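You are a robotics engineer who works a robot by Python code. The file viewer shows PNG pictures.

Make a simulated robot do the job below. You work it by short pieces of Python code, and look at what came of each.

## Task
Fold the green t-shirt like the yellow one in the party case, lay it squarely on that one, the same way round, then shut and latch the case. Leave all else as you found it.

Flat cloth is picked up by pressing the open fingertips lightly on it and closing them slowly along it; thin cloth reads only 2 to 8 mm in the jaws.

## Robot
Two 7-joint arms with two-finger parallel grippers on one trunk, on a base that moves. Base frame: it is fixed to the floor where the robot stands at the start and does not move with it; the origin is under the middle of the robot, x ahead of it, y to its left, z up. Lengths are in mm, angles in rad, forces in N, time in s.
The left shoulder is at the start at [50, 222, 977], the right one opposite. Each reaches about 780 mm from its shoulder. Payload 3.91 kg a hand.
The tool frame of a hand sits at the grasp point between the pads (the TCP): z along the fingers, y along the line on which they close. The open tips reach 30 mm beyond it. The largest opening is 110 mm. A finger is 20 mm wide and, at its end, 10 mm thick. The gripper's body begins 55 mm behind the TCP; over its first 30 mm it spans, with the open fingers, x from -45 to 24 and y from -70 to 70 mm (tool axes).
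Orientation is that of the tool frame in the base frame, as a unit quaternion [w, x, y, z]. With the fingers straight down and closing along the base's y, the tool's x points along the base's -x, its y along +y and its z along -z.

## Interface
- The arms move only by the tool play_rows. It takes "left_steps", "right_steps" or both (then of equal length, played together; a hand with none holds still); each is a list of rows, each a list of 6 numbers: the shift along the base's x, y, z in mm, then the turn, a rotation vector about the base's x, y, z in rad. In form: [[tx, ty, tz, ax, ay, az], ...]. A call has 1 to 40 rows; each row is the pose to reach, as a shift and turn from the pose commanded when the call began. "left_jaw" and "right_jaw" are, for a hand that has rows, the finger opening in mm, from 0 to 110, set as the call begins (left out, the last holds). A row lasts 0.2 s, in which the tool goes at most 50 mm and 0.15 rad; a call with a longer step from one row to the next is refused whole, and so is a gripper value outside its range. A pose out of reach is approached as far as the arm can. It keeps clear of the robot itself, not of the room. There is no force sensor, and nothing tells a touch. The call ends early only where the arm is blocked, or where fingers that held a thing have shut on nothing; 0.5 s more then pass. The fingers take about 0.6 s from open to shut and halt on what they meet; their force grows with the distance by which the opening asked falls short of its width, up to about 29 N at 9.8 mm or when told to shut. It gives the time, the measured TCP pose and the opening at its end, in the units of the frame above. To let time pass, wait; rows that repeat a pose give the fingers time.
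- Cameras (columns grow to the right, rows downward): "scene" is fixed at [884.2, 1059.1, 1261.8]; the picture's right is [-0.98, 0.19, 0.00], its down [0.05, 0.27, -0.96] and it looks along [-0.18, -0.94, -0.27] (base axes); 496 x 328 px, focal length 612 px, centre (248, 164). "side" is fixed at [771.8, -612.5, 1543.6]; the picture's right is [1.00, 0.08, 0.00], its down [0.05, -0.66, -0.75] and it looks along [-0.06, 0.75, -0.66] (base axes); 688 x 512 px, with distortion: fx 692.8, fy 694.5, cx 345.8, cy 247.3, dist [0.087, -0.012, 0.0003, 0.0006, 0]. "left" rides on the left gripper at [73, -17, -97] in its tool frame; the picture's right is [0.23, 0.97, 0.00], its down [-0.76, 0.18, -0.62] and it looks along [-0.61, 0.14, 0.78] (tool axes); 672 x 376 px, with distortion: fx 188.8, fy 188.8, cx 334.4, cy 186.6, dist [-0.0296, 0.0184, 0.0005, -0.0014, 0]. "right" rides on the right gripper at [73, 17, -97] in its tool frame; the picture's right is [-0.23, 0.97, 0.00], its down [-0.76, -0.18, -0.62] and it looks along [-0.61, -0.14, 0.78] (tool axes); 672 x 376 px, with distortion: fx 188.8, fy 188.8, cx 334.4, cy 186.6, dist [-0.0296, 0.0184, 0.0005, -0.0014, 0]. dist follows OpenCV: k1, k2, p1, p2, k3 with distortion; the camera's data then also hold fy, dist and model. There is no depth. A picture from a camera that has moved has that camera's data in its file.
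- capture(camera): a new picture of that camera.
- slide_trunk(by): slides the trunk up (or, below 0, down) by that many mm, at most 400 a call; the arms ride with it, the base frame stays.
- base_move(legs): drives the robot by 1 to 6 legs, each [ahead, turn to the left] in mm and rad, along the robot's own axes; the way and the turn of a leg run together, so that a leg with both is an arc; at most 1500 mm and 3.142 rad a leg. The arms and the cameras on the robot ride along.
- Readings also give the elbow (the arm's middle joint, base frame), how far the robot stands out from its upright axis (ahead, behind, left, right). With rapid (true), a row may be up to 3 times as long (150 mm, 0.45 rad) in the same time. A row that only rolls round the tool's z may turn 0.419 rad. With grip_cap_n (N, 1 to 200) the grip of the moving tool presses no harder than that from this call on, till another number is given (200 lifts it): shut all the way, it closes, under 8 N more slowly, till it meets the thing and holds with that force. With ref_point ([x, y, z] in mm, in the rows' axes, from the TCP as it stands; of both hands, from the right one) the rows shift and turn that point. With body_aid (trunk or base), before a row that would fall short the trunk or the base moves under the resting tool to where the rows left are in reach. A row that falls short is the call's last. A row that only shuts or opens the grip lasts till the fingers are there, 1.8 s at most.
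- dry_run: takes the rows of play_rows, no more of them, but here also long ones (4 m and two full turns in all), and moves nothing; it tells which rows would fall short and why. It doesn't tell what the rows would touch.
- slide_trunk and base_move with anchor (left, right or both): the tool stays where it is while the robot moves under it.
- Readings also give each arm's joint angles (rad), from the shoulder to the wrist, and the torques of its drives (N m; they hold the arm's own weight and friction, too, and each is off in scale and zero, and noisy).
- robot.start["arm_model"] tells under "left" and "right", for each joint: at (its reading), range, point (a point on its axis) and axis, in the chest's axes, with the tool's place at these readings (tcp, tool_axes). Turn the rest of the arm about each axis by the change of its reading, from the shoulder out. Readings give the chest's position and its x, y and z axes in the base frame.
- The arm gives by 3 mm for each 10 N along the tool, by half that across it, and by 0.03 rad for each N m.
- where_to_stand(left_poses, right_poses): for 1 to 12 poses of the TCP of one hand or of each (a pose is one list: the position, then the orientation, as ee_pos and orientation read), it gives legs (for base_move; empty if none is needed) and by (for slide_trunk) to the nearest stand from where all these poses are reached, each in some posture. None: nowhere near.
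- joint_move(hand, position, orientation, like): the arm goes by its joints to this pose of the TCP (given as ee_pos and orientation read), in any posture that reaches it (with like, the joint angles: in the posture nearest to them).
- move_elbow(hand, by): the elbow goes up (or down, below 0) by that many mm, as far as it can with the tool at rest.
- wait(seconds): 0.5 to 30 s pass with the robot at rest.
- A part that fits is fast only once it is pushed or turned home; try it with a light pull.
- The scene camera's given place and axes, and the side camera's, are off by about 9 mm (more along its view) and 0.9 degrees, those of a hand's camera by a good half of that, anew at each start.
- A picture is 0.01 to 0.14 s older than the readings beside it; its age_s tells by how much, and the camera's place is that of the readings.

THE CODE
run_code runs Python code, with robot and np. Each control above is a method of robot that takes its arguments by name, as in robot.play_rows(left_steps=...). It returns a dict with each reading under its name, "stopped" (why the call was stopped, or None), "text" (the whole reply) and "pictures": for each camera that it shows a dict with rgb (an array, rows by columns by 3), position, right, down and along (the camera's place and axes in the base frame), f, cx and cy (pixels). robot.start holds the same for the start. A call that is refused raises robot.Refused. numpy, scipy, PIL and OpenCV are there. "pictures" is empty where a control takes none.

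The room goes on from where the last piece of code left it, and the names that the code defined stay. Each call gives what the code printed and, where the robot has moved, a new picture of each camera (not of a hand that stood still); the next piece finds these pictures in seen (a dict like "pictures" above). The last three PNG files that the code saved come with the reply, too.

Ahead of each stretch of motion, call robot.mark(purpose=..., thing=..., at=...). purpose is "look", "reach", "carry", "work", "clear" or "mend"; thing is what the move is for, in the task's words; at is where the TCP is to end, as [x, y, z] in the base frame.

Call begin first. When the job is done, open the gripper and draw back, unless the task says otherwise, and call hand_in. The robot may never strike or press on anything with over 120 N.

Request:
begin()

```text
The code runs in /workdir/runs/start0.
t: 0.0
left_ee_pos: [376.8, 145.0, 1068.5]
left_orientation: [0.001, -0.001, 1.0, 0.0]
left_finger_gap: 109.9
left_joint angles: [2.651, 0.518, -2.1, 1.593, -0.686, 1.693, -2.265]
left_joint torques: [6.71, -1.24, 2.81, -4.04, 0.09, 0.01, 0.01]
left_elbow: [185.0, 355.0, 1208.0]
right_ee_pos: [442.9, -167.4, 967.1]
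right_orientation: [0.0, -0.001, 1.0, -0.001]
right_finger_gap: 109.9
right_joint angles: [2.157, 0.646, -1.792, 1.606, -1.105, 1.7, -2.206]
right_joint torques: [12.67, -1.38, 4.57, -3.06, 0.0, -0.08, 0.12]
right_elbow: [260.0, -386.0, 1112.0]
trunk travel left (down, up): [-219.0, 263.0]
robot x, y, heading: [2.8, 0.0, -0.002]
stands out: [490.0, 290.0, 430.0, 450.0]
chest position: [-0.0, -0.1, 977.2]
chest axes: [[1.0, 0.0, 0.0], [0.0, 1.0, 0.0], [0.0, 0.0, 1.0]]
at 0 s; pictures: scene, right, left, side
```

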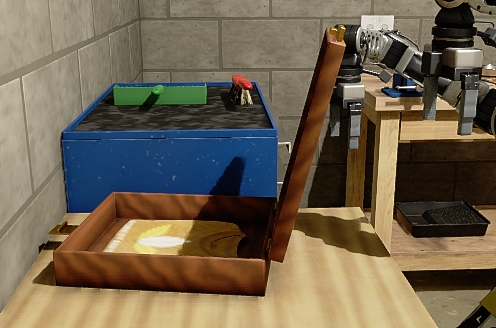

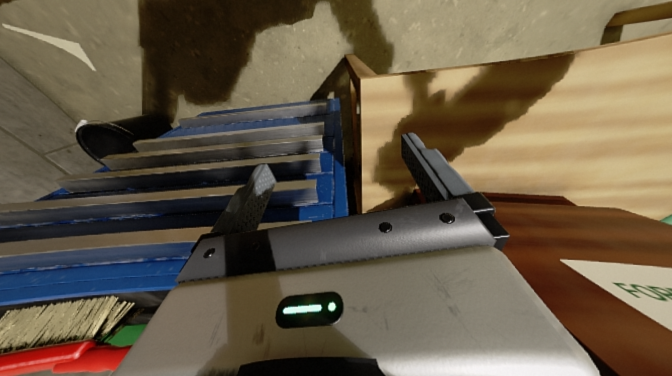

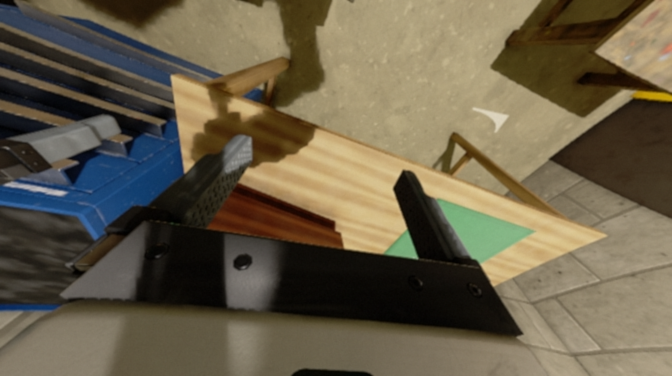

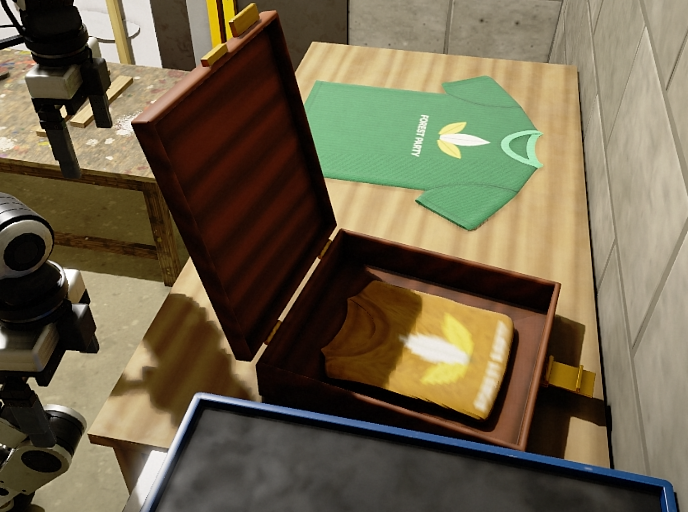

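```python
import numpy as np, cv2, json
from PIL import Image
print(robot.start.keys())
for k,v in robot.start.items():
    if k not in ('pictures','text'):
        print(k, v)
for k,p in robot.start['pictures'].items():
    print(k, {a:(b if a!='rgb' else b.shape) for a,b in p.items()})
def up(img,name,s=2,box=None):
    a=np.asarray(img)
    if box: a=a[box[1]:box[3],box[0]:box[2]]
    Image.fromarray(a.astype(np.uint8)).resize((int(a.shape[1]*s),int(a.shape[0]*s)),Image.BICUBIC).save(name)
P0=robot.start['pictures']
up(P0['side']['rgb'],'side.png',2.3)
up(P0['scene']['rgb'],'scene.png',3)
print([m for m in dir(robot) if not m.startswith('_')])
```

```text
dict_keys(['stopped', 'text', 't', 'left_ee_pos', 'left_orientation', 'left_finger_gap', 'left_joint angles', 'left_joint torques', 'left_elbow', 'right_ee_pos', 'right_orientation', 'right_finger_gap', 'right_joint angles', 'right_joint torques', 'right_elbow', 'trunk travel left (down, up)', 'robot x, y, heading', 'stands out', 'chest position', 'chest axes', 'pictures', 'arm_model'])
stopped None
t 0.0
left_ee_pos [376.8, 145.0, 1068.5]
left_orientation [0.001, -0.001, 1.0, 0.0]
left_finger_gap 109.9
left_joint angles [2.651, 0.518, -2.1, 1.593, -0.686, 1.693, -2.265]
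left_joint torques [6.71, -1.24, 2.81, -4.04, 0.09, 0.01, 0.01]
left_elbow [185.0, 355.0, 1208.0]
right_ee_pos [442.9, -167.4, 967.1]
right_orientation [0.0, -0.001, 1.0, -0.001]
right_finger_gap 109.9
right_joint angles [2.157, 0.646, -1.792, 1.606, -1.105, 1.7, -2.206]
right_joint torques [12.67, -1.38, 4.57, -3.06, 0.0, -0.08, 0.12]
right_elbow [260.0, -386.0, 1112.0]
trunk travel left (down, up) [-219.0, 263.0]
robot x, y, heading [2.8, 0.0, -0.002]
stands out [490.0, 290.0, 430.0, 450.0]
chest position [-0.0, -0.1, 977.2]
chest axes [[1.0, 0.0, 0.0], [0.0, 1.0, 0.0], [0.0, 0.0, 1.0]]
arm_model {'left': {'at': [2.65098, 0.51854, -2.09911, 1.59418, -0.68539, 1.6921, -2.26561], 'range': [[-1.15192, 2.96706], [-0.40143, 2.56563], [-2.56563, 2.56563], [0.03491, 2.51327], [-2.86234, 2.86234], [-2.00713, 2.00713], [-3.00197, 3.00197]], 'point': [[50.0, 157.8, 0.0], [50.0, 222.2, 0.0], [86.5, 266.5, 68.4], [184.7, 354.8, 230.8], [251.9, 294.1, 257.4], [376.5, 145.0, 281.3], [376.6, 145.0, 226.3]], 'axis': [[0.0, -1.0, 0.0], [-0.882, 0.0, 0.4712], [-0.4092, -0.4957, -0.7661], [0.6441, 0.4378, -0.6273], [-0.6365, 0.7615, -0.1221], [0.7672, 0.6414, 0.0012], [-0.0016, 0.0001, 1.0]], 'slides': [False, False, False, False, False, False, False], 'tcp': [376.8, 145.0, 91.3], 'tool_axes': [[-1.0, -0.0016, -0.0016], [-0.0016, 1.0, -0.0001], [0.0016, -0.0001, -1.0]]}, 'right': {'at': [2.15775, 0.64595, -1.79245, 1.60535, -1.10427, 1.70013, -2.20645], 'range': [[-1.15192, 2.96706], [-0.40143, 2.56563], [-2.56563, 2.56563], [0.03491, 2.51327], [-2.86234, 2.86234], [-2.00713, 2.00713], [-3.00197, 3.00197]], 'point': [[50.0, -157.8, 0.0], [50.0, -222.2, 0.0], [109.4, -276.0, 39.5], [260.1, -385.8, 134.5], [327.9, -323.6, 155.1], [443.0, -167.1, 179.9], [442.9, -167.2, 124.9]], 'axis': [[0.0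, -1.0, 0.0], [0.5538, 0.0, -0.8326], [0.6649, -0.602, 0.4422], [-0.4301, 0.1755, 0.8856], [0.5874, 0.7993, 0.1269], [-0.8057, 0.5923, -0.0009], [-0.0005, -0.0022, -1.0]], 'slides': [False, False, False, False, False, False, False], 'tcp': [442.9, -167.5, -10.1], 'tool_axes': [[-1.0, -0.0017, 0.0005], [-0.0017, 1.0, -0.0022], [-0.0005, -0.0022, -1.0]]}}
scene {'position': array([ 884.2, 1059.1, 1261.8]), 'right': array([-0.982,  0.189,  0.   ]), 'down': array([ 0.0519,  0.2695, -0.9616]), 'along': array([-0.1817, -0.9443, -0.2744]), 'f': 612.1, 'cx': 248.0, 'cy': 164.0, 'age_s': 0.074, 'rgb': (328, 496, 3)}
right {'position': array([ 370. , -150.8, 1064.2]), 'right': array([ 0.2253,  0.9743, -0.0014]), 'down': array([ 0.7629, -0.1756,  0.6222]), 'along': array([ 0.606 , -0.1412, -0.7829]), 'f': 188.8, 'cx': 334.4, 'cy': 186.6, 'fy': 188.8, 'dist': array([-0.0296,  0.0184,  0.0005, -0.0014,  0.    ]), 'model': 'radial', 'age_s': 0.037, 'rgb': (376, 672, 3)}
left {'position': array([ 303.3,  128.1, 1164.3]), 'right': array([-0.229 ,  0.9735,  0.0013]), 'down': array([0.761 , 0.1782, 0.6237]), 'along': array([ 0.6069,  0.1437, -0.7816]), 'f': 188.8, 'cx': 334.4, 'cy': 186.6, 'fy': 188.8, 'dist': array([-0.0296,  0.0184,  0.0005, -0.0014,  0.    ]), 'model': 'radial', 'age_s': 0.045, 'rgb': (376, 672, 3)}
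side {'position': array([ 771.8, -612.5, 1543.6]), 'right': array([0.997 , 0.0769, 0.    ]), 'down': array([ 0.0506, -0.6561, -0.753 ]), 'along': array([-0.0579,  0.7507, -0.6581]), 'f': 692.8, 'cx': 345.8, 'cy': 247.3, 'fy': 694.5, 'dist': array([ 0.087 , -0.012 ,  0.0003,  0.0006,  0.    ]), 'model': 'radial', 'age_s': 0.103, 'rgb': (512, 688, 3)}
['Refused', 'start']
at 0 s; pictures: side.png, scene.png
```

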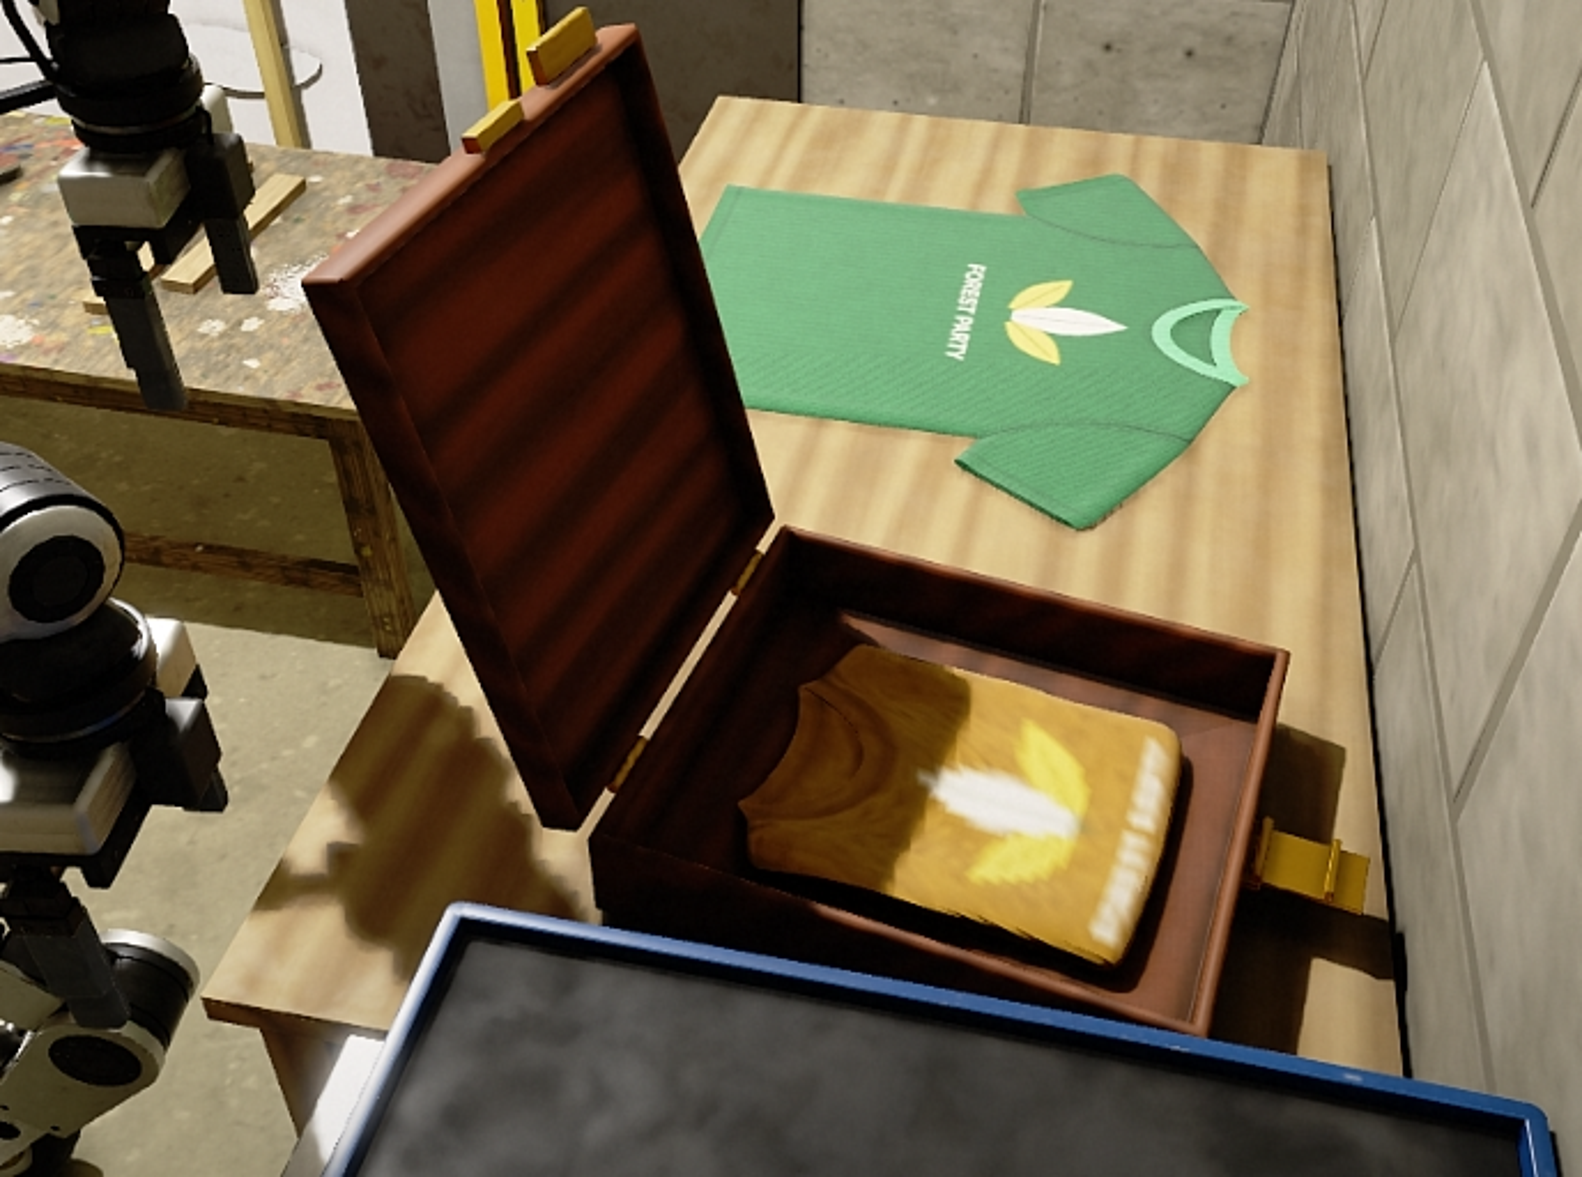

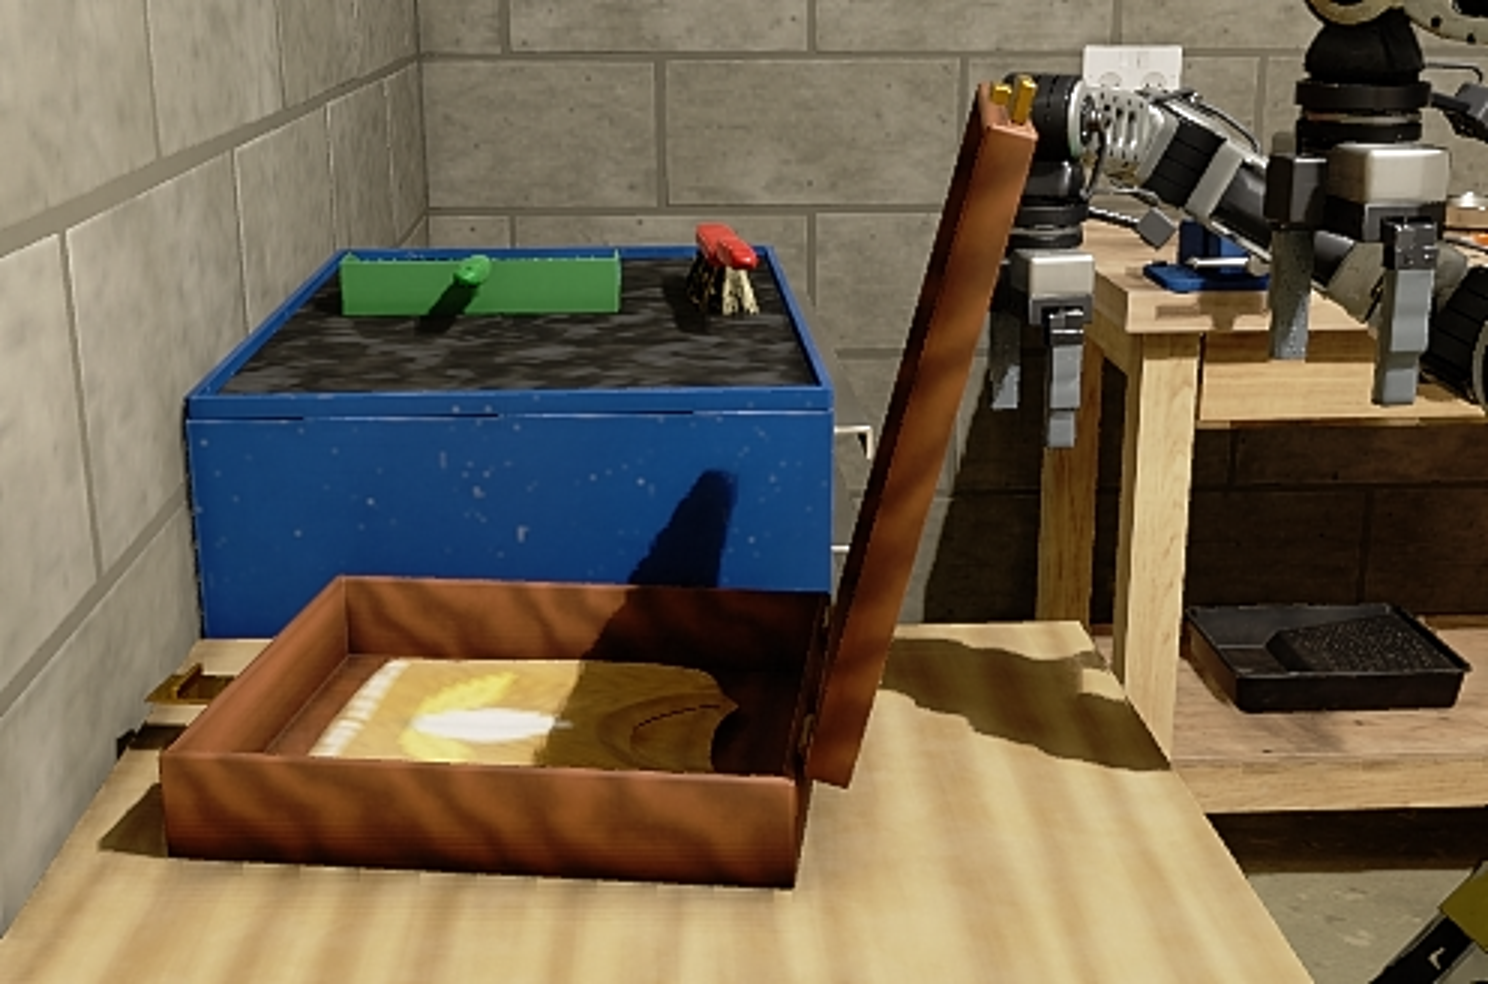

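```python
def Kd(p):
    K=np.array([[p['f'],0,p['cx']],[0,p.get('fy',p['f']),p['cy']],[0,0,1.]])
    return K,np.array(p.get('dist',np.zeros(5)),float)
def Rm(p): return np.array([p['right'],p['down'],p['along']],float)
def ray(p,u,v):
    K,d=Kd(p)
    n=cv2.undistortPointsIter(np.array([[[u,v]]],float),K,d,None,None,(3,100,1e-9))[0,0]
    r=Rm(p).T@np.array([n[0],n[1],1.]); return np.array(p['position'],float), r/np.linalg.norm(r)
def onz(p,u,v,z):
    o,r=ray(p,u,v); return o+r*(z-o[2])/r[2]
def proj(p,X):
    K,d=Kd(p); X=np.atleast_2d(np.array(X,float))
    Xc=(X-np.array(p['position']))@Rm(p).T
    uv,_=cv2.projectPoints(Xc,np.zeros(3),np.zeros(3),K,d); return uv[:,0]
def tri(*obs):
    A=np.zeros((3,3));b=np.zeros(3);rs=[]
    for p,u,v in obs:
        o,r=ray(p,u,v);M=np.eye(3)-np.outer(r,r);A+=M;b+=M@o;rs.append((o,M))
    X=np.linalg.solve(A,b); return X,[round(float(np.linalg.norm(M@(X-o))),1) for o,M in rs]
np.set_printoptions(precision=1,suppress=True)
S=P0['side'];C=P0['scene'];L0=P0['left'];R0=P0['right']
def s(u,v): return (S,(u+.5)/2.3-.5,(v+.5)/2.3-.5)
def c(u,v): return (C,(u+.5)/3-.5,(v+.5)/3-.5)
print('table corner near right',tri(s(203,997),c(1080,622),(L0,171,74),(R0,361,78)))
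print('table corner near right',tri((L0,171,74),(R0,361,78)),tri(s(203,997),c(1080,622)))
print('table near left',tri(s(718,96),(L0,607,236)))
print('case rim far-left',tri(s(1289,651),c(161,752)))
print('case rim far-right',tri(s(1208,1036),c(338,576)))
print('case rim near-left',tri(s(783,525),c(797,779)))
print('case rim near-right',tri(s(590,840),c(829,594)))
print('lid top left inner',tri(s(637,26),c(987,126)))
print('lid top right inner',tri(s(352,285),c(978,84)))
print('yellow leaf tip',tri(s(918,776),c(570,724)))
print('yellow leaf base',tri(s(1082,826),c(412,726)))
print('yellow collar R',tri(s(738,804),c(738,706)))
print('cart corner',tri(s(452,903),c(831,388)))
print('hem corner left',tri(s(727,185),(L0,535,232)))
up(L0['rgb'],'l.png',2.3); up(R0['rgb'],'r.png',2.3)
up(S['rgb'],'side_y.png',5,(300,240,620,470))
```

```text
table corner near right (array([ 412.6, -129.5,  801.2]), [5.8, 6.6, 2.6, 2.7])
table corner near right (array([ 414.2, -127.8,  799. ]), [1.0, 1.0]) (array([ 411. , -133.5,  801.6]), [5.4, 5.4])
table near left (array([564.7, 983.5, 815.5]), [12.0, 12.0])
case rim far-left (array([1018.2,  114.6,  860.8]), [0.8, 0.8])
case rim far-right (array([ 933.9, -161.3,  863.9]), [1.8, 1.8])
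case rim near-left (array([696.8, 212. , 860.7]), [2.8, 2.8])
case rim near-right (array([614.3, -64.1, 861.7]), [3.1, 3.1])
lid top left inner (array([ 616.1,  238.3, 1189.7]), [4.0, 4.0])
lid top right inner (array([ 534.1,  -35. , 1190.1]), [6.4, 6.4])
yellow leaf tip (array([794.6,  28.7, 823. ]), [0.9, 0.9])
yellow leaf base (array([889.3,   2. , 818.3]), [1.8, 1.8])
yellow collar R (array([687.8,   4.9, 816.3]), [2.0, 2.0])
cart corner (array([ 584.6, -190.9,  972. ]), [3.8, 3.8])
hem corner left (array([597.1, 788.1, 816.1]), [10.8, 10.8])
at 0 s; pictures: l.png, r.png, side_y.png
```

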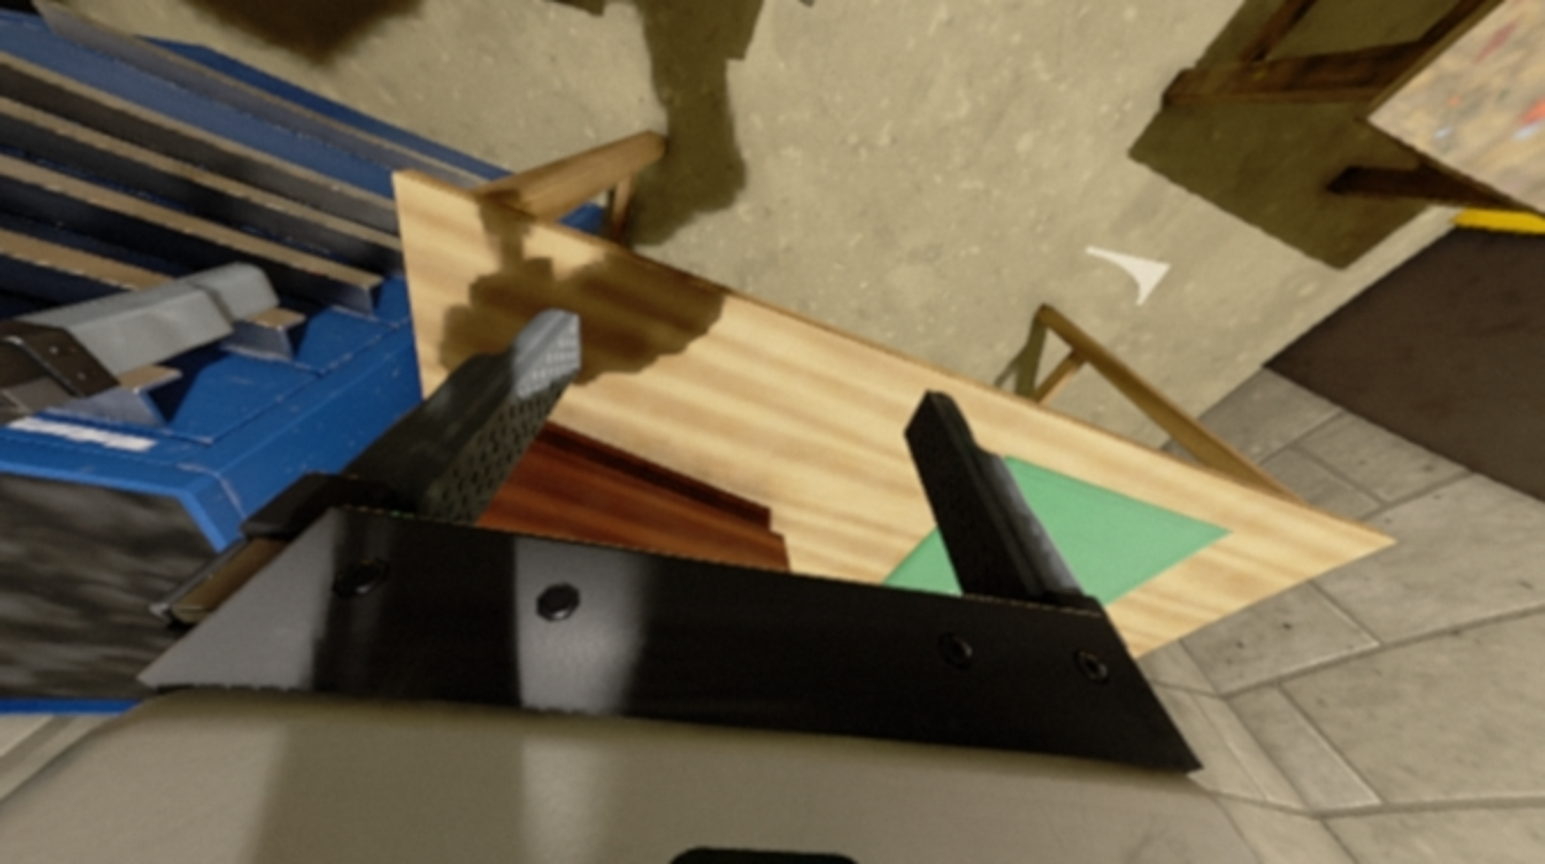

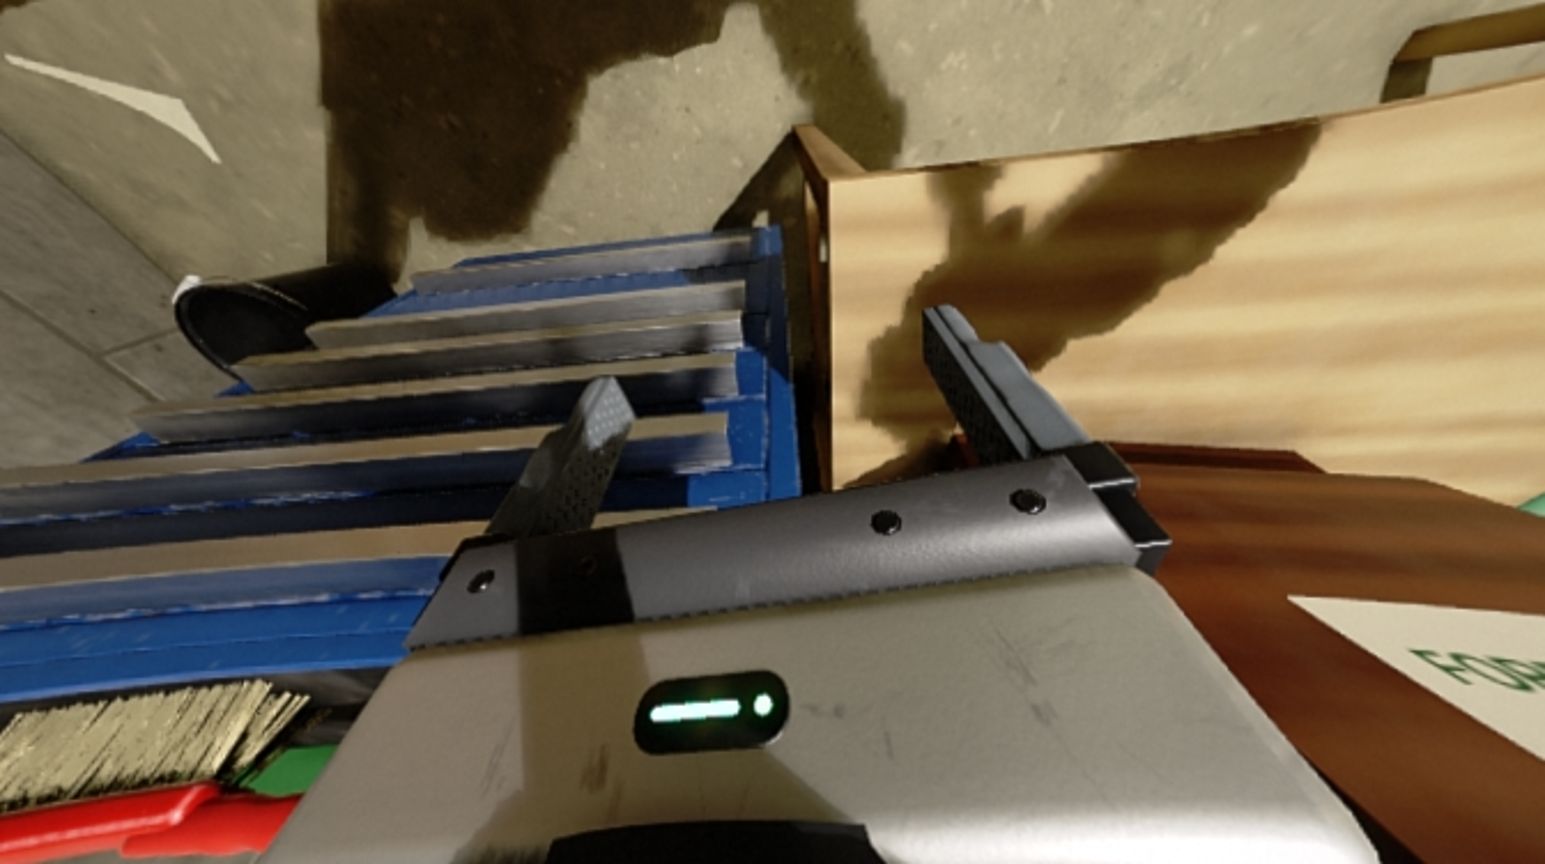

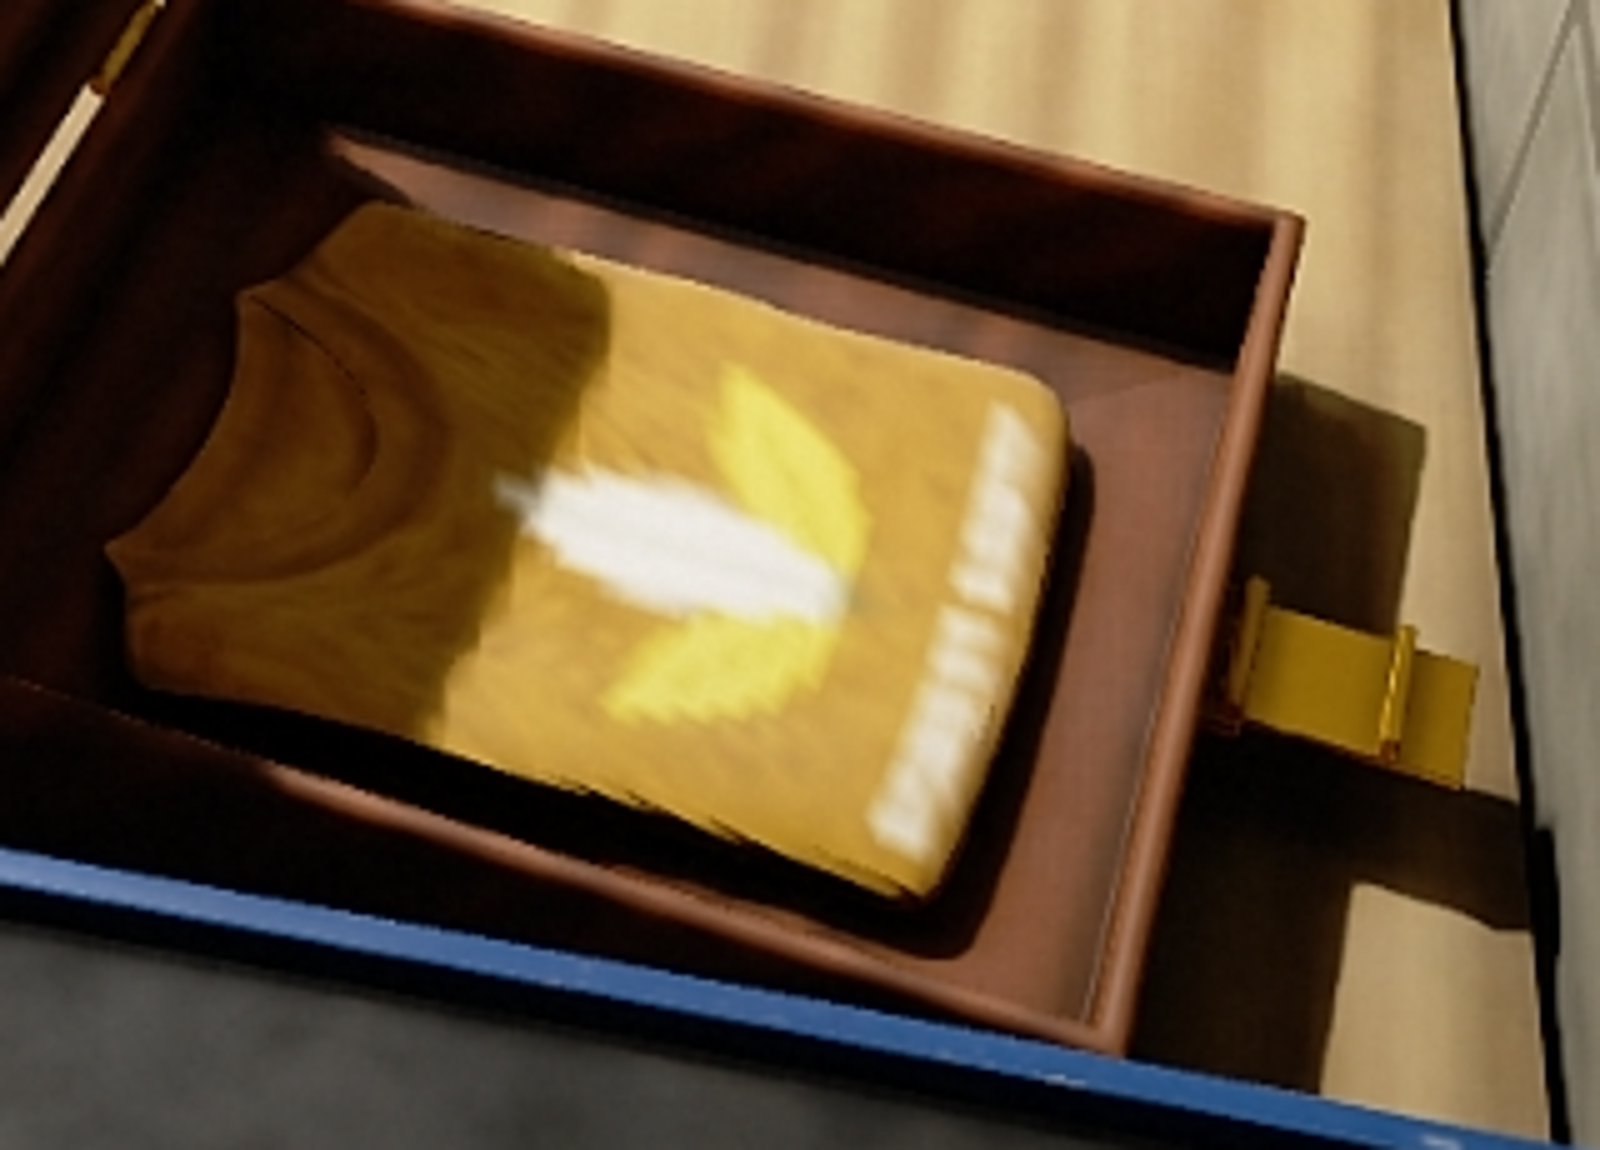

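```python
from PIL import ImageDraw
def top(p,z,xr,yr,name=None,sc=1.5,grid=50,pts=()):
    # picture: up=+x, left=+y
    xs=np.arange(xr[1],xr[0],-1/sc); ys=np.arange(yr[1],yr[0],-1/sc)
    X,Y=np.meshgrid(xs,ys,indexing='ij')
    W=np.stack([X,Y,np.full_like(X,z)],-1).reshape(-1,3)
    Xc=(W-np.array(p['position']))@Rm(p).T
    K,d=Kd(p); zz=np.maximum(Xc[:,2],1e-3)
    x=Xc[:,0]/zz;y=Xc[:,1]/zz;r2=x*x+y*y
    rad=1+d[0]*r2+d[1]*r2**2+d[4]*r2**3
    xd=x*rad+2*d[2]*x*y+d[3]*(r2+2*x*x); yd=y*rad+d[2]*(r2+2*y*y)+2*d[3]*x*y
    u=K[0,0]*xd+K[0,2]; v=K[1,1]*yd+K[1,2]
    bad=(Xc[:,2]<1)|(r2>6); u[bad]=-10;v[bad]=-10
    im=cv2.remap(np.asarray(p['rgb']).astype(np.uint8),u.reshape(X.shape).astype(np.float32),v.reshape(X.shape).astype(np.float32),cv2.INTER_CUBIC)
    if name is None: return im
    I=Image.fromarray(im);D=ImageDraw.Draw(I,'RGBA')
    if grid:
        for gx in range(int(np.ceil(xr[0]/grid))*grid,int(xr[1]),grid):
            r=(xr[1]-gx)*sc; D.line([(0,r),(I.width,r)],fill=(255,255,255,70));D.text((2,r-11),str(gx),fill=(255,0,255,255))
        for gy in range(int(np.ceil(yr[0]/grid))*grid,int(yr[1]),grid):
            cc=(yr[1]-gy)*sc; D.line([(cc,0),(cc,I.height)],fill=(255,255,255,70));D.text((cc+2,2),str(gy),fill=(255,0,255,255))
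    for q in pts:
        r=(xr[1]-q[0])*sc;cc=(yr[1]-q[1])*sc;D.ellipse([cc-3,r-3,cc+3,r+3],outline=(255,0,0,255),width=2)
    I.save(name); return im
top(S,800,(380,1300),(-250,1080),'top.png',1.15);
top(S,820,(580,1100),(-220,260),'topy.png',2.2);
for n,(u,v) in dict(t_nl=(718,96),t_fl=(1326,152),t_nr=(203,997),t_far=(1400,1070),hemL=(727,185),sideR=(745,408),armR=(975,437),slR1=(955,461),slR2=(1083,530),shR=(1190,443),neckR=(1248,382),neckL=(1249,307),shL=(1196,246),slL2=(1120,173),slL1=(1016,192),armL=(1025,216),tip=(1127,326),base=(1012,315),txt1=(975,265),txt2=(953,360)).items():
    print(n,onz(*s(u,v),801))
```

```text
t_nl [565.5 986.6 801. ]
t_fl [1180.9  899.1  801. ]
t_nr [ 416.6 -135.6  801. ]
t_far [1045.6 -130.1  801. ]
hemL [596.1 793.5 801. ]
sideR [650.7 426.6 801. ]
armR [833.8 401.6 801. ]
slR1 [818.3 369.6 801. ]
slR2 [911.  293.9 801. ]
shR [998.9 405.9 801. ]
neckR [1053.9  492.4  801. ]
neckL [1069.4  606.7  801. ]
shL [1035.4  708.1  801. ]
slL2 [976.8 844.4 801. ]
slL1 [875.1 799.8 801. ]
armL [882.4 753.7 801. ]
tip [963.3 569.7 801. ]
base [866.5 580.4 801. ]
txt1 [835.2 661.5 801. ]
txt2 [816.2 507.6 801. ]
at 0 s; pictures: top.png, topy.png
```

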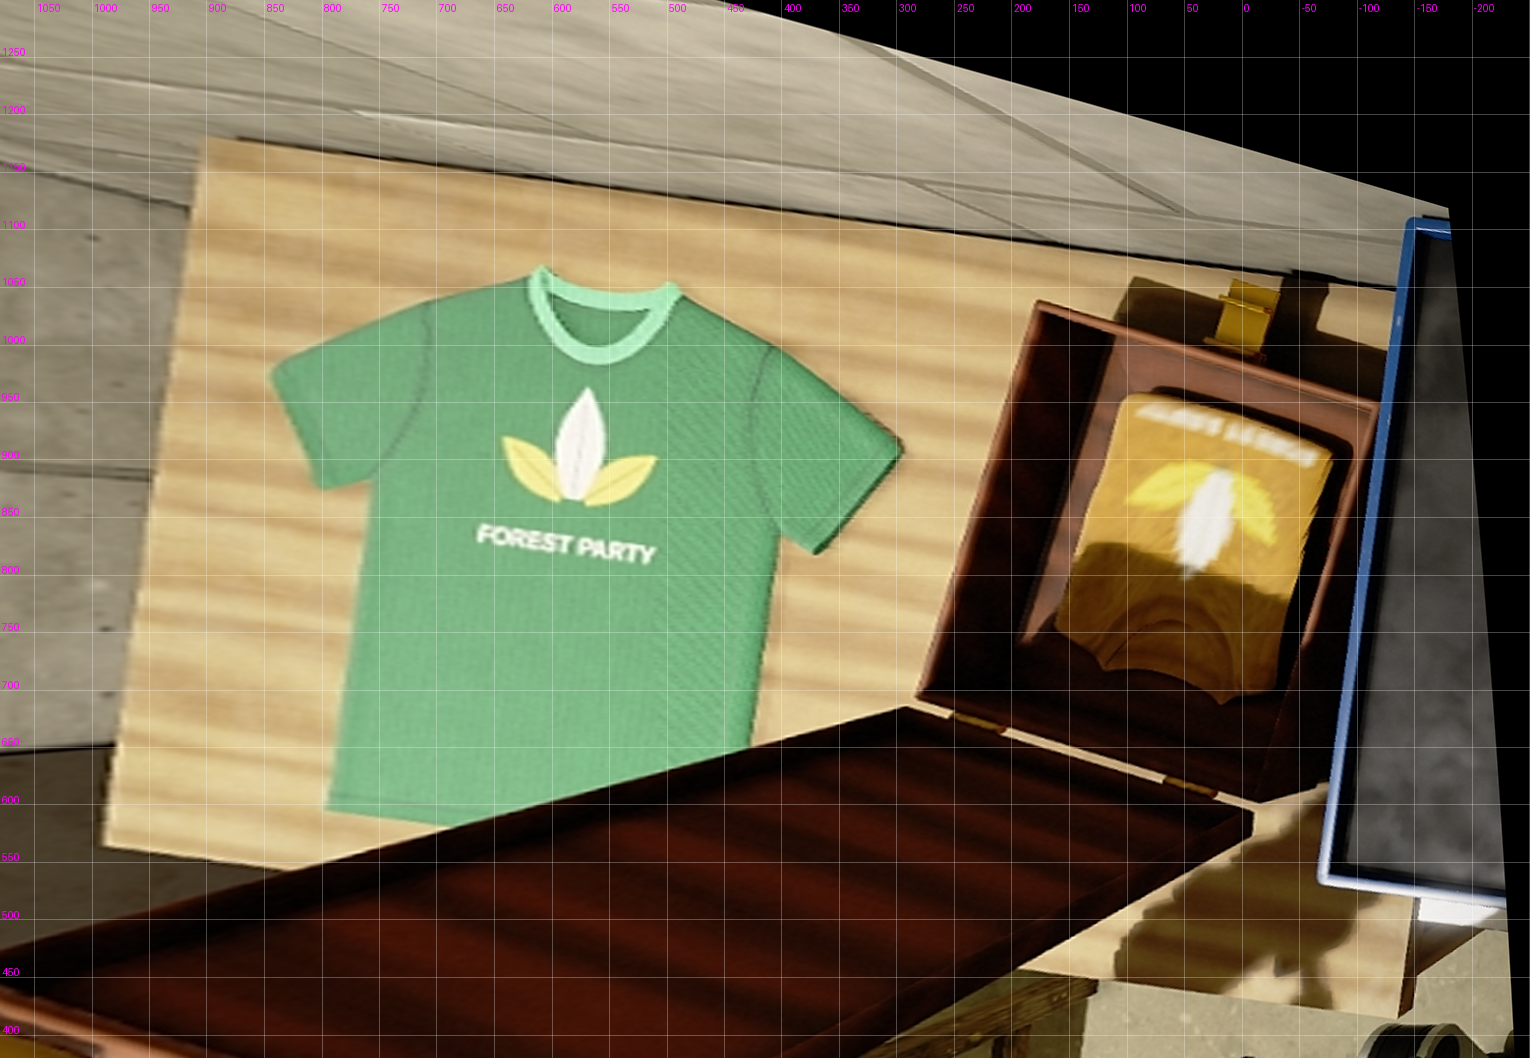

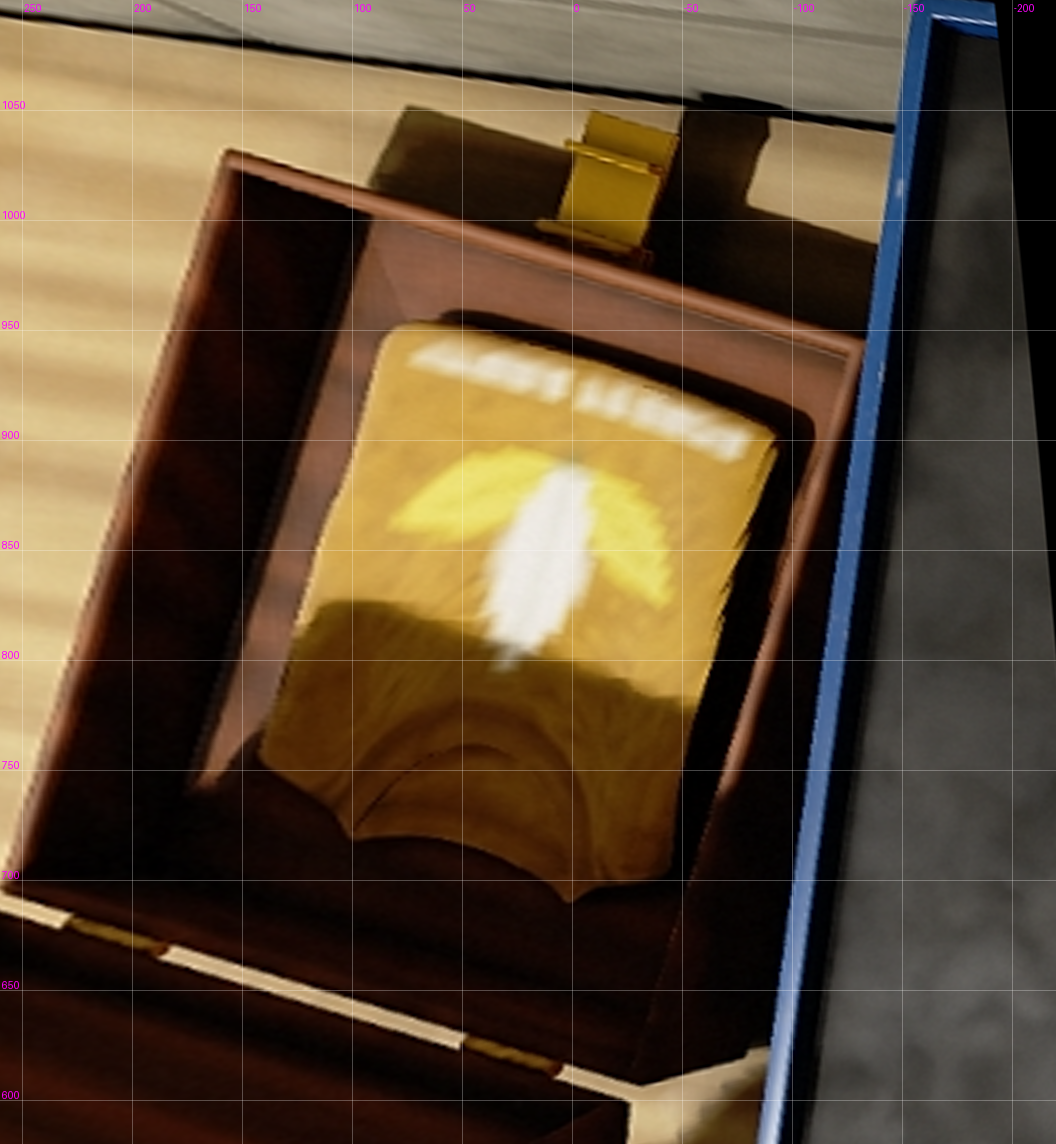

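```python
def l(u,v): return (L0,(u+.5)/2.3-.5,(v+.5)/2.3-.5)
def r_(u,v): return (R0,(u+.5)/2.3-.5,(v+.5)/2.3-.5)
print('table leg near right foot',onz(*l(660,135),0),onz(*r_(800,128),0))
print('table leg near left foot',onz(*l(1043,307),0))
print('paint table leg1 foot',onz(*l(1168,100),0),'leg2',onz(*l(1333,186),0))
print('paint table corner', [onz(*l(1368,122),z) for z in (700,750,800)])
print('wall base',onz(*l(1266,367),0),onz(*l(1450,232),0),onz(*l(1165,440),0))
print('paint table from side', [onz(*s(360,420),z) for z in (700,750,800)],[onz(*s(0,365),z) for z in (700,750,800)])
print('paint leg foot side',onz(*s(385,655),0))
print('table edge L cam',onz(*l(395,172),800),onz(*l(1395,540),800),onz(*l(900,362),800))
print('hem L cam',onz(*l(1230,533),801),onz(*l(1008,457),801),onz(*l(885,582),801))
top(L0,0,(-400,1400),(-600,2200),'floorL.png',0.5,grid=200);
up(S['rgb'],'side_robot.png',3,(0,0,260,512))
```

```text
table leg near right foot [440.7 -89.9   0. ] [ 444.6 -105.9    0. ]
table leg near left foot [597.9 993.7   0. ]
paint table leg1 foot [129.1 969.1   0. ] leg2 [ 187.3 1468.8    0. ]
paint table corner [array([215.5, 638.4, 700. ]), array([225. , 583.5, 750. ]), array([234.4, 528.5, 800. ])]
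wall base [ 611.2 1788.1    0. ] [ 219.6 1828.8    0. ] [ 931.  1721.4    0. ]
paint table from side [array([293.2, 521.8, 700. ]), array([321.6, 454.6, 750. ]), array([350. , 387.4, 800. ])] [array([-54.9, 577.9, 700. ]), array([ -5.9, 507.4, 750. ]), array([ 43.1, 436.8, 800. ])]
paint leg foot side [ 84.3 926.3   0. ]
table edge L cam [ 413.5 -126.7  800. ] [ 578.  1045.5  800. ] [476.7 297.6 800. ]
hem L cam [616.3 837.8 801. ] [561.9 468.2 801. ] [829.8 429.9 801. ]
at 0 s; pictures: floorL.png, side_robot.png
```

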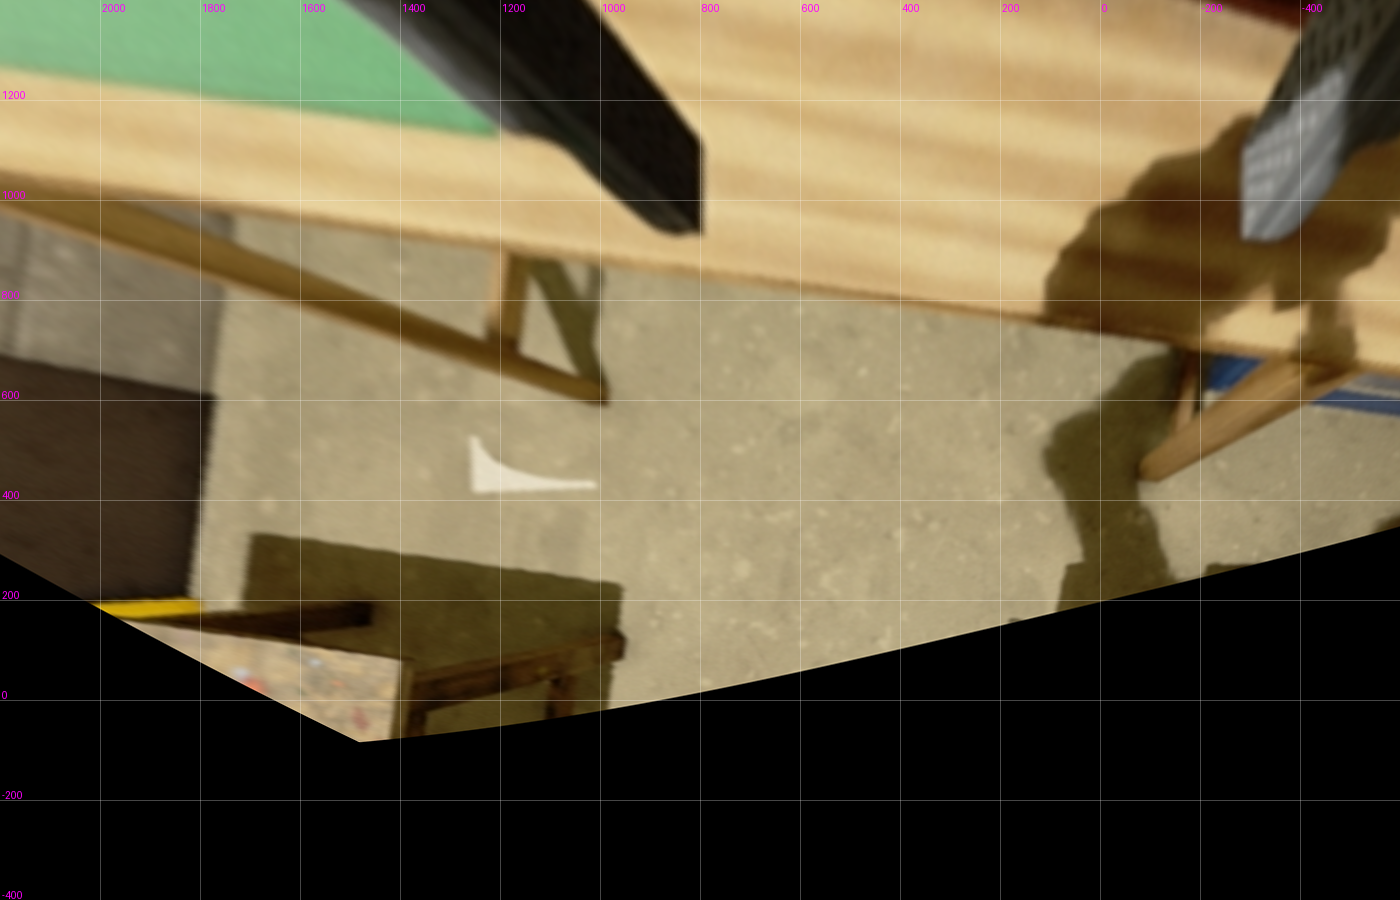

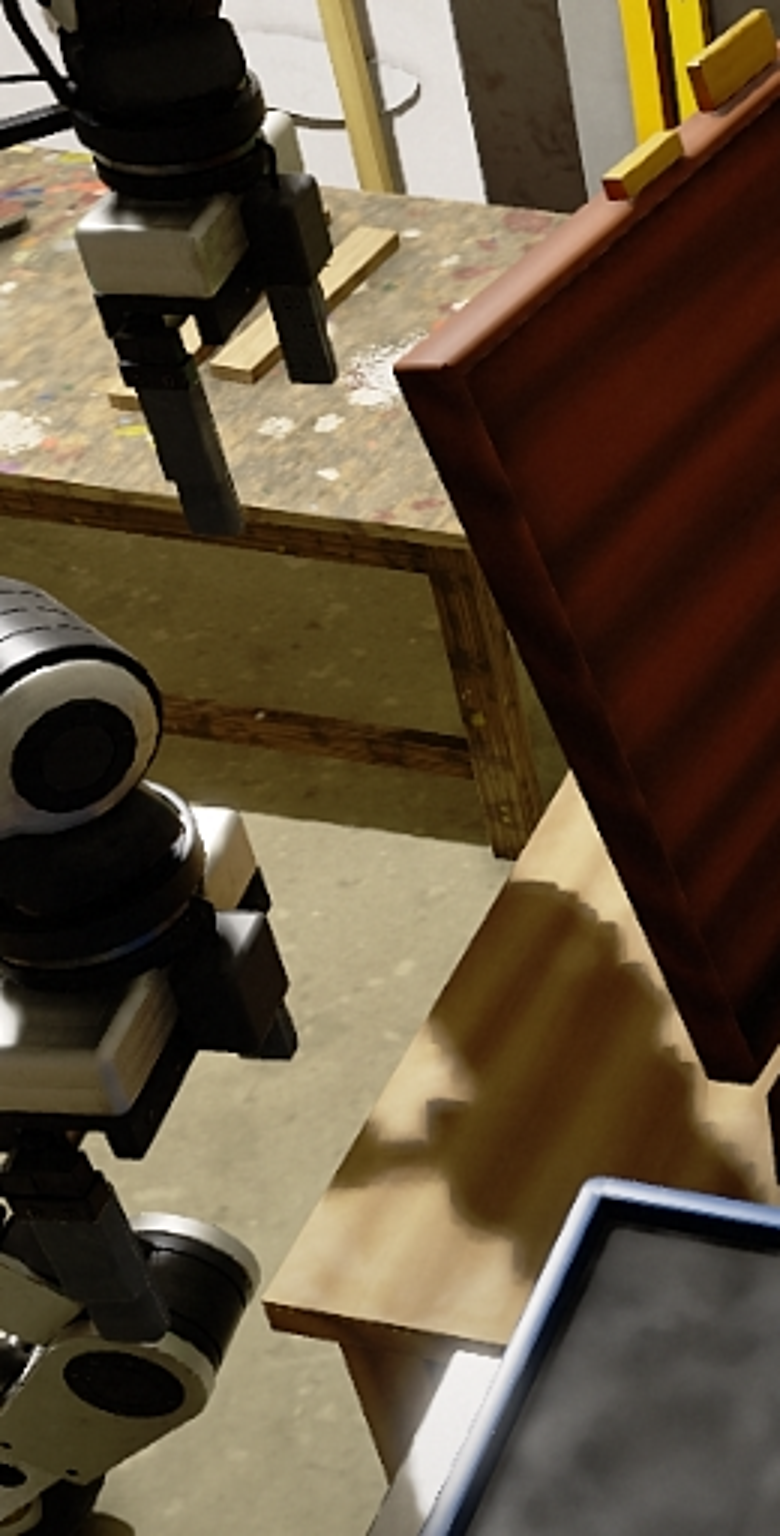

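```python
def ony(p,u,v,y):
    o,r=ray(p,u,v); return o+r*(y-o[1])/r[1]
for y in (-100,-60,-30,0):
    print(y,'knee hub',ony(S,125/3,1385/3,y),'knee front',ony(S,215/3,1375/3,y))
for y in (30,60,100):
    print(y,'far disc',ony(S,260/3,1275/3,y), 'scene knee',ony(C,1470/3,900/3,y),ony(C,1380/3,980/3,y))
for z in (400,450,500): print(z,onz(*l(1368,122),z),onz(*s(360,420),z))
from scipy.spatial.transform import Rotation as Rot
AM=robot.start['arm_model']
def fk(h,q,full=False):
    m=AM[h];R=np.eye(3);t=np.zeros(3);pts=[]
    for i in range(7):
        a=np.array(m['axis'][i]);a=a/np.linalg.norm(a);p=np.array(m['point'][i])
        pts.append(R@p+t)
        Ri=Rot.from_rotvec(a*(q[i]-m['at'][i])).as_matrix()
        t=R@(p-Ri@p)+t;R=R@Ri
    T=R@np.array(m['tcp'])+t;A=R@np.array(m['tool_axes']).T
    return (T,A,np.array(pts)) if full else (T,A)
print(fk('left',AM['left']['at'],True))
print(fk('left',np.zeros(7),True))
print(fk('right',np.zeros(7),True))
d=robot.dry_run(left_steps=[[300,0,-230,0,0,0]]);print(d['text'])
print(robot.where_to_stand(left_poses=[[1020,650,830,0,0,1,0]],right_poses=[[600,700,830,0,0,1,0]])['text'])
```

```text
-100 knee hub [ 307.6 -100.   670.6] knee front [ 352.6 -100.   682.9]
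-60 knee hub [271.4 -60.  602.5] knee front [319.9 -60.  615.7]
-30 knee hub [244.2 -30.  551.4] knee front [295.3 -30.  565.3]
0 knee hub [217.    0.  500.2] knee front [270.8   0.  514.9]
30 far disc [296.6  30.  566.4] scene knee [174.5  30.  641.5] [236.5  30.  586.2]
60 far disc [274.5  60.  520.8] scene knee [195.2  60.  659.6] [255.4  60.  605.9]
100 far disc [244.9 100.  459.9] scene knee [222.8 100.  683.7] [280.6 100.  632.1]
400 [158.8 968.2 400. ] [123.  925.2 400. ]
450 [168.3 913.2 450. ] [151.4 858.  450. ]
500 [177.7 858.2 500. ] [179.8 790.8 500. ]
(array([376.8, 145. ,  91.3]), array([[-1., -0.,  0.],
       [-0.,  1., -0.],
       [-0., -0., -1.]]), array([[ 50. , 157.8,   0. ],
       [ 50. , 222.2,   0. ],
       [ 86.5, 266.5,  68.4],
       [184.7, 354.8, 230.8],
       [251.9, 294.1, 257.4],
       [376.5, 145. , 281.3],
       [376.6, 145. , 226.3]]))
(array([  50.1,  222.3, -775.7]), array([[-1., -0.,  0.],
       [-0.,  1.,  0.],
       [-0.,  0., -1.]]), array([[  50. ,  157.8,    0. ],
       [  50. ,  222.2,    0. ],
       [  50. ,  222.3,  -89.3],
       [  70. ,  222.2, -297.7],
       [  50.1,  222.2, -389.9],
       [  50.1,  222.3, -585.7],
       [  50.1,  222.3, -640.7]]))
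(array([  50.2, -222.3, -775.7]), array([[-1., -0., -0.],
       [-0.,  1., -0.],
       [ 0., -0., -1.]]), array([[  50. , -157.8,    0. ],
       [  50. , -222.2,    0. ],
       [  50. , -222.2,  -89.3],
       [  70. , -222.3, -297.7],
       [  50. , -222.3, -389.8],
       [  50.1, -222.2, -585.7],
       [  50.1, -222.3, -640.7]]))
left hand would fall short: row 1 (row 1: the arm is stretched; short by 64.0 mm and 0.0 rad; no clear posture reaches the last pose from here; it does with the base 100.0 mm ahead and 0.0 to the left; it does with the tool turned by [0.0, -0.524, 0.0] rad about the base axes; with body_aid the robot looks for a place from which the rows are in reach)
legs: None
by: None
at 0 s; pictures: scene, side
```

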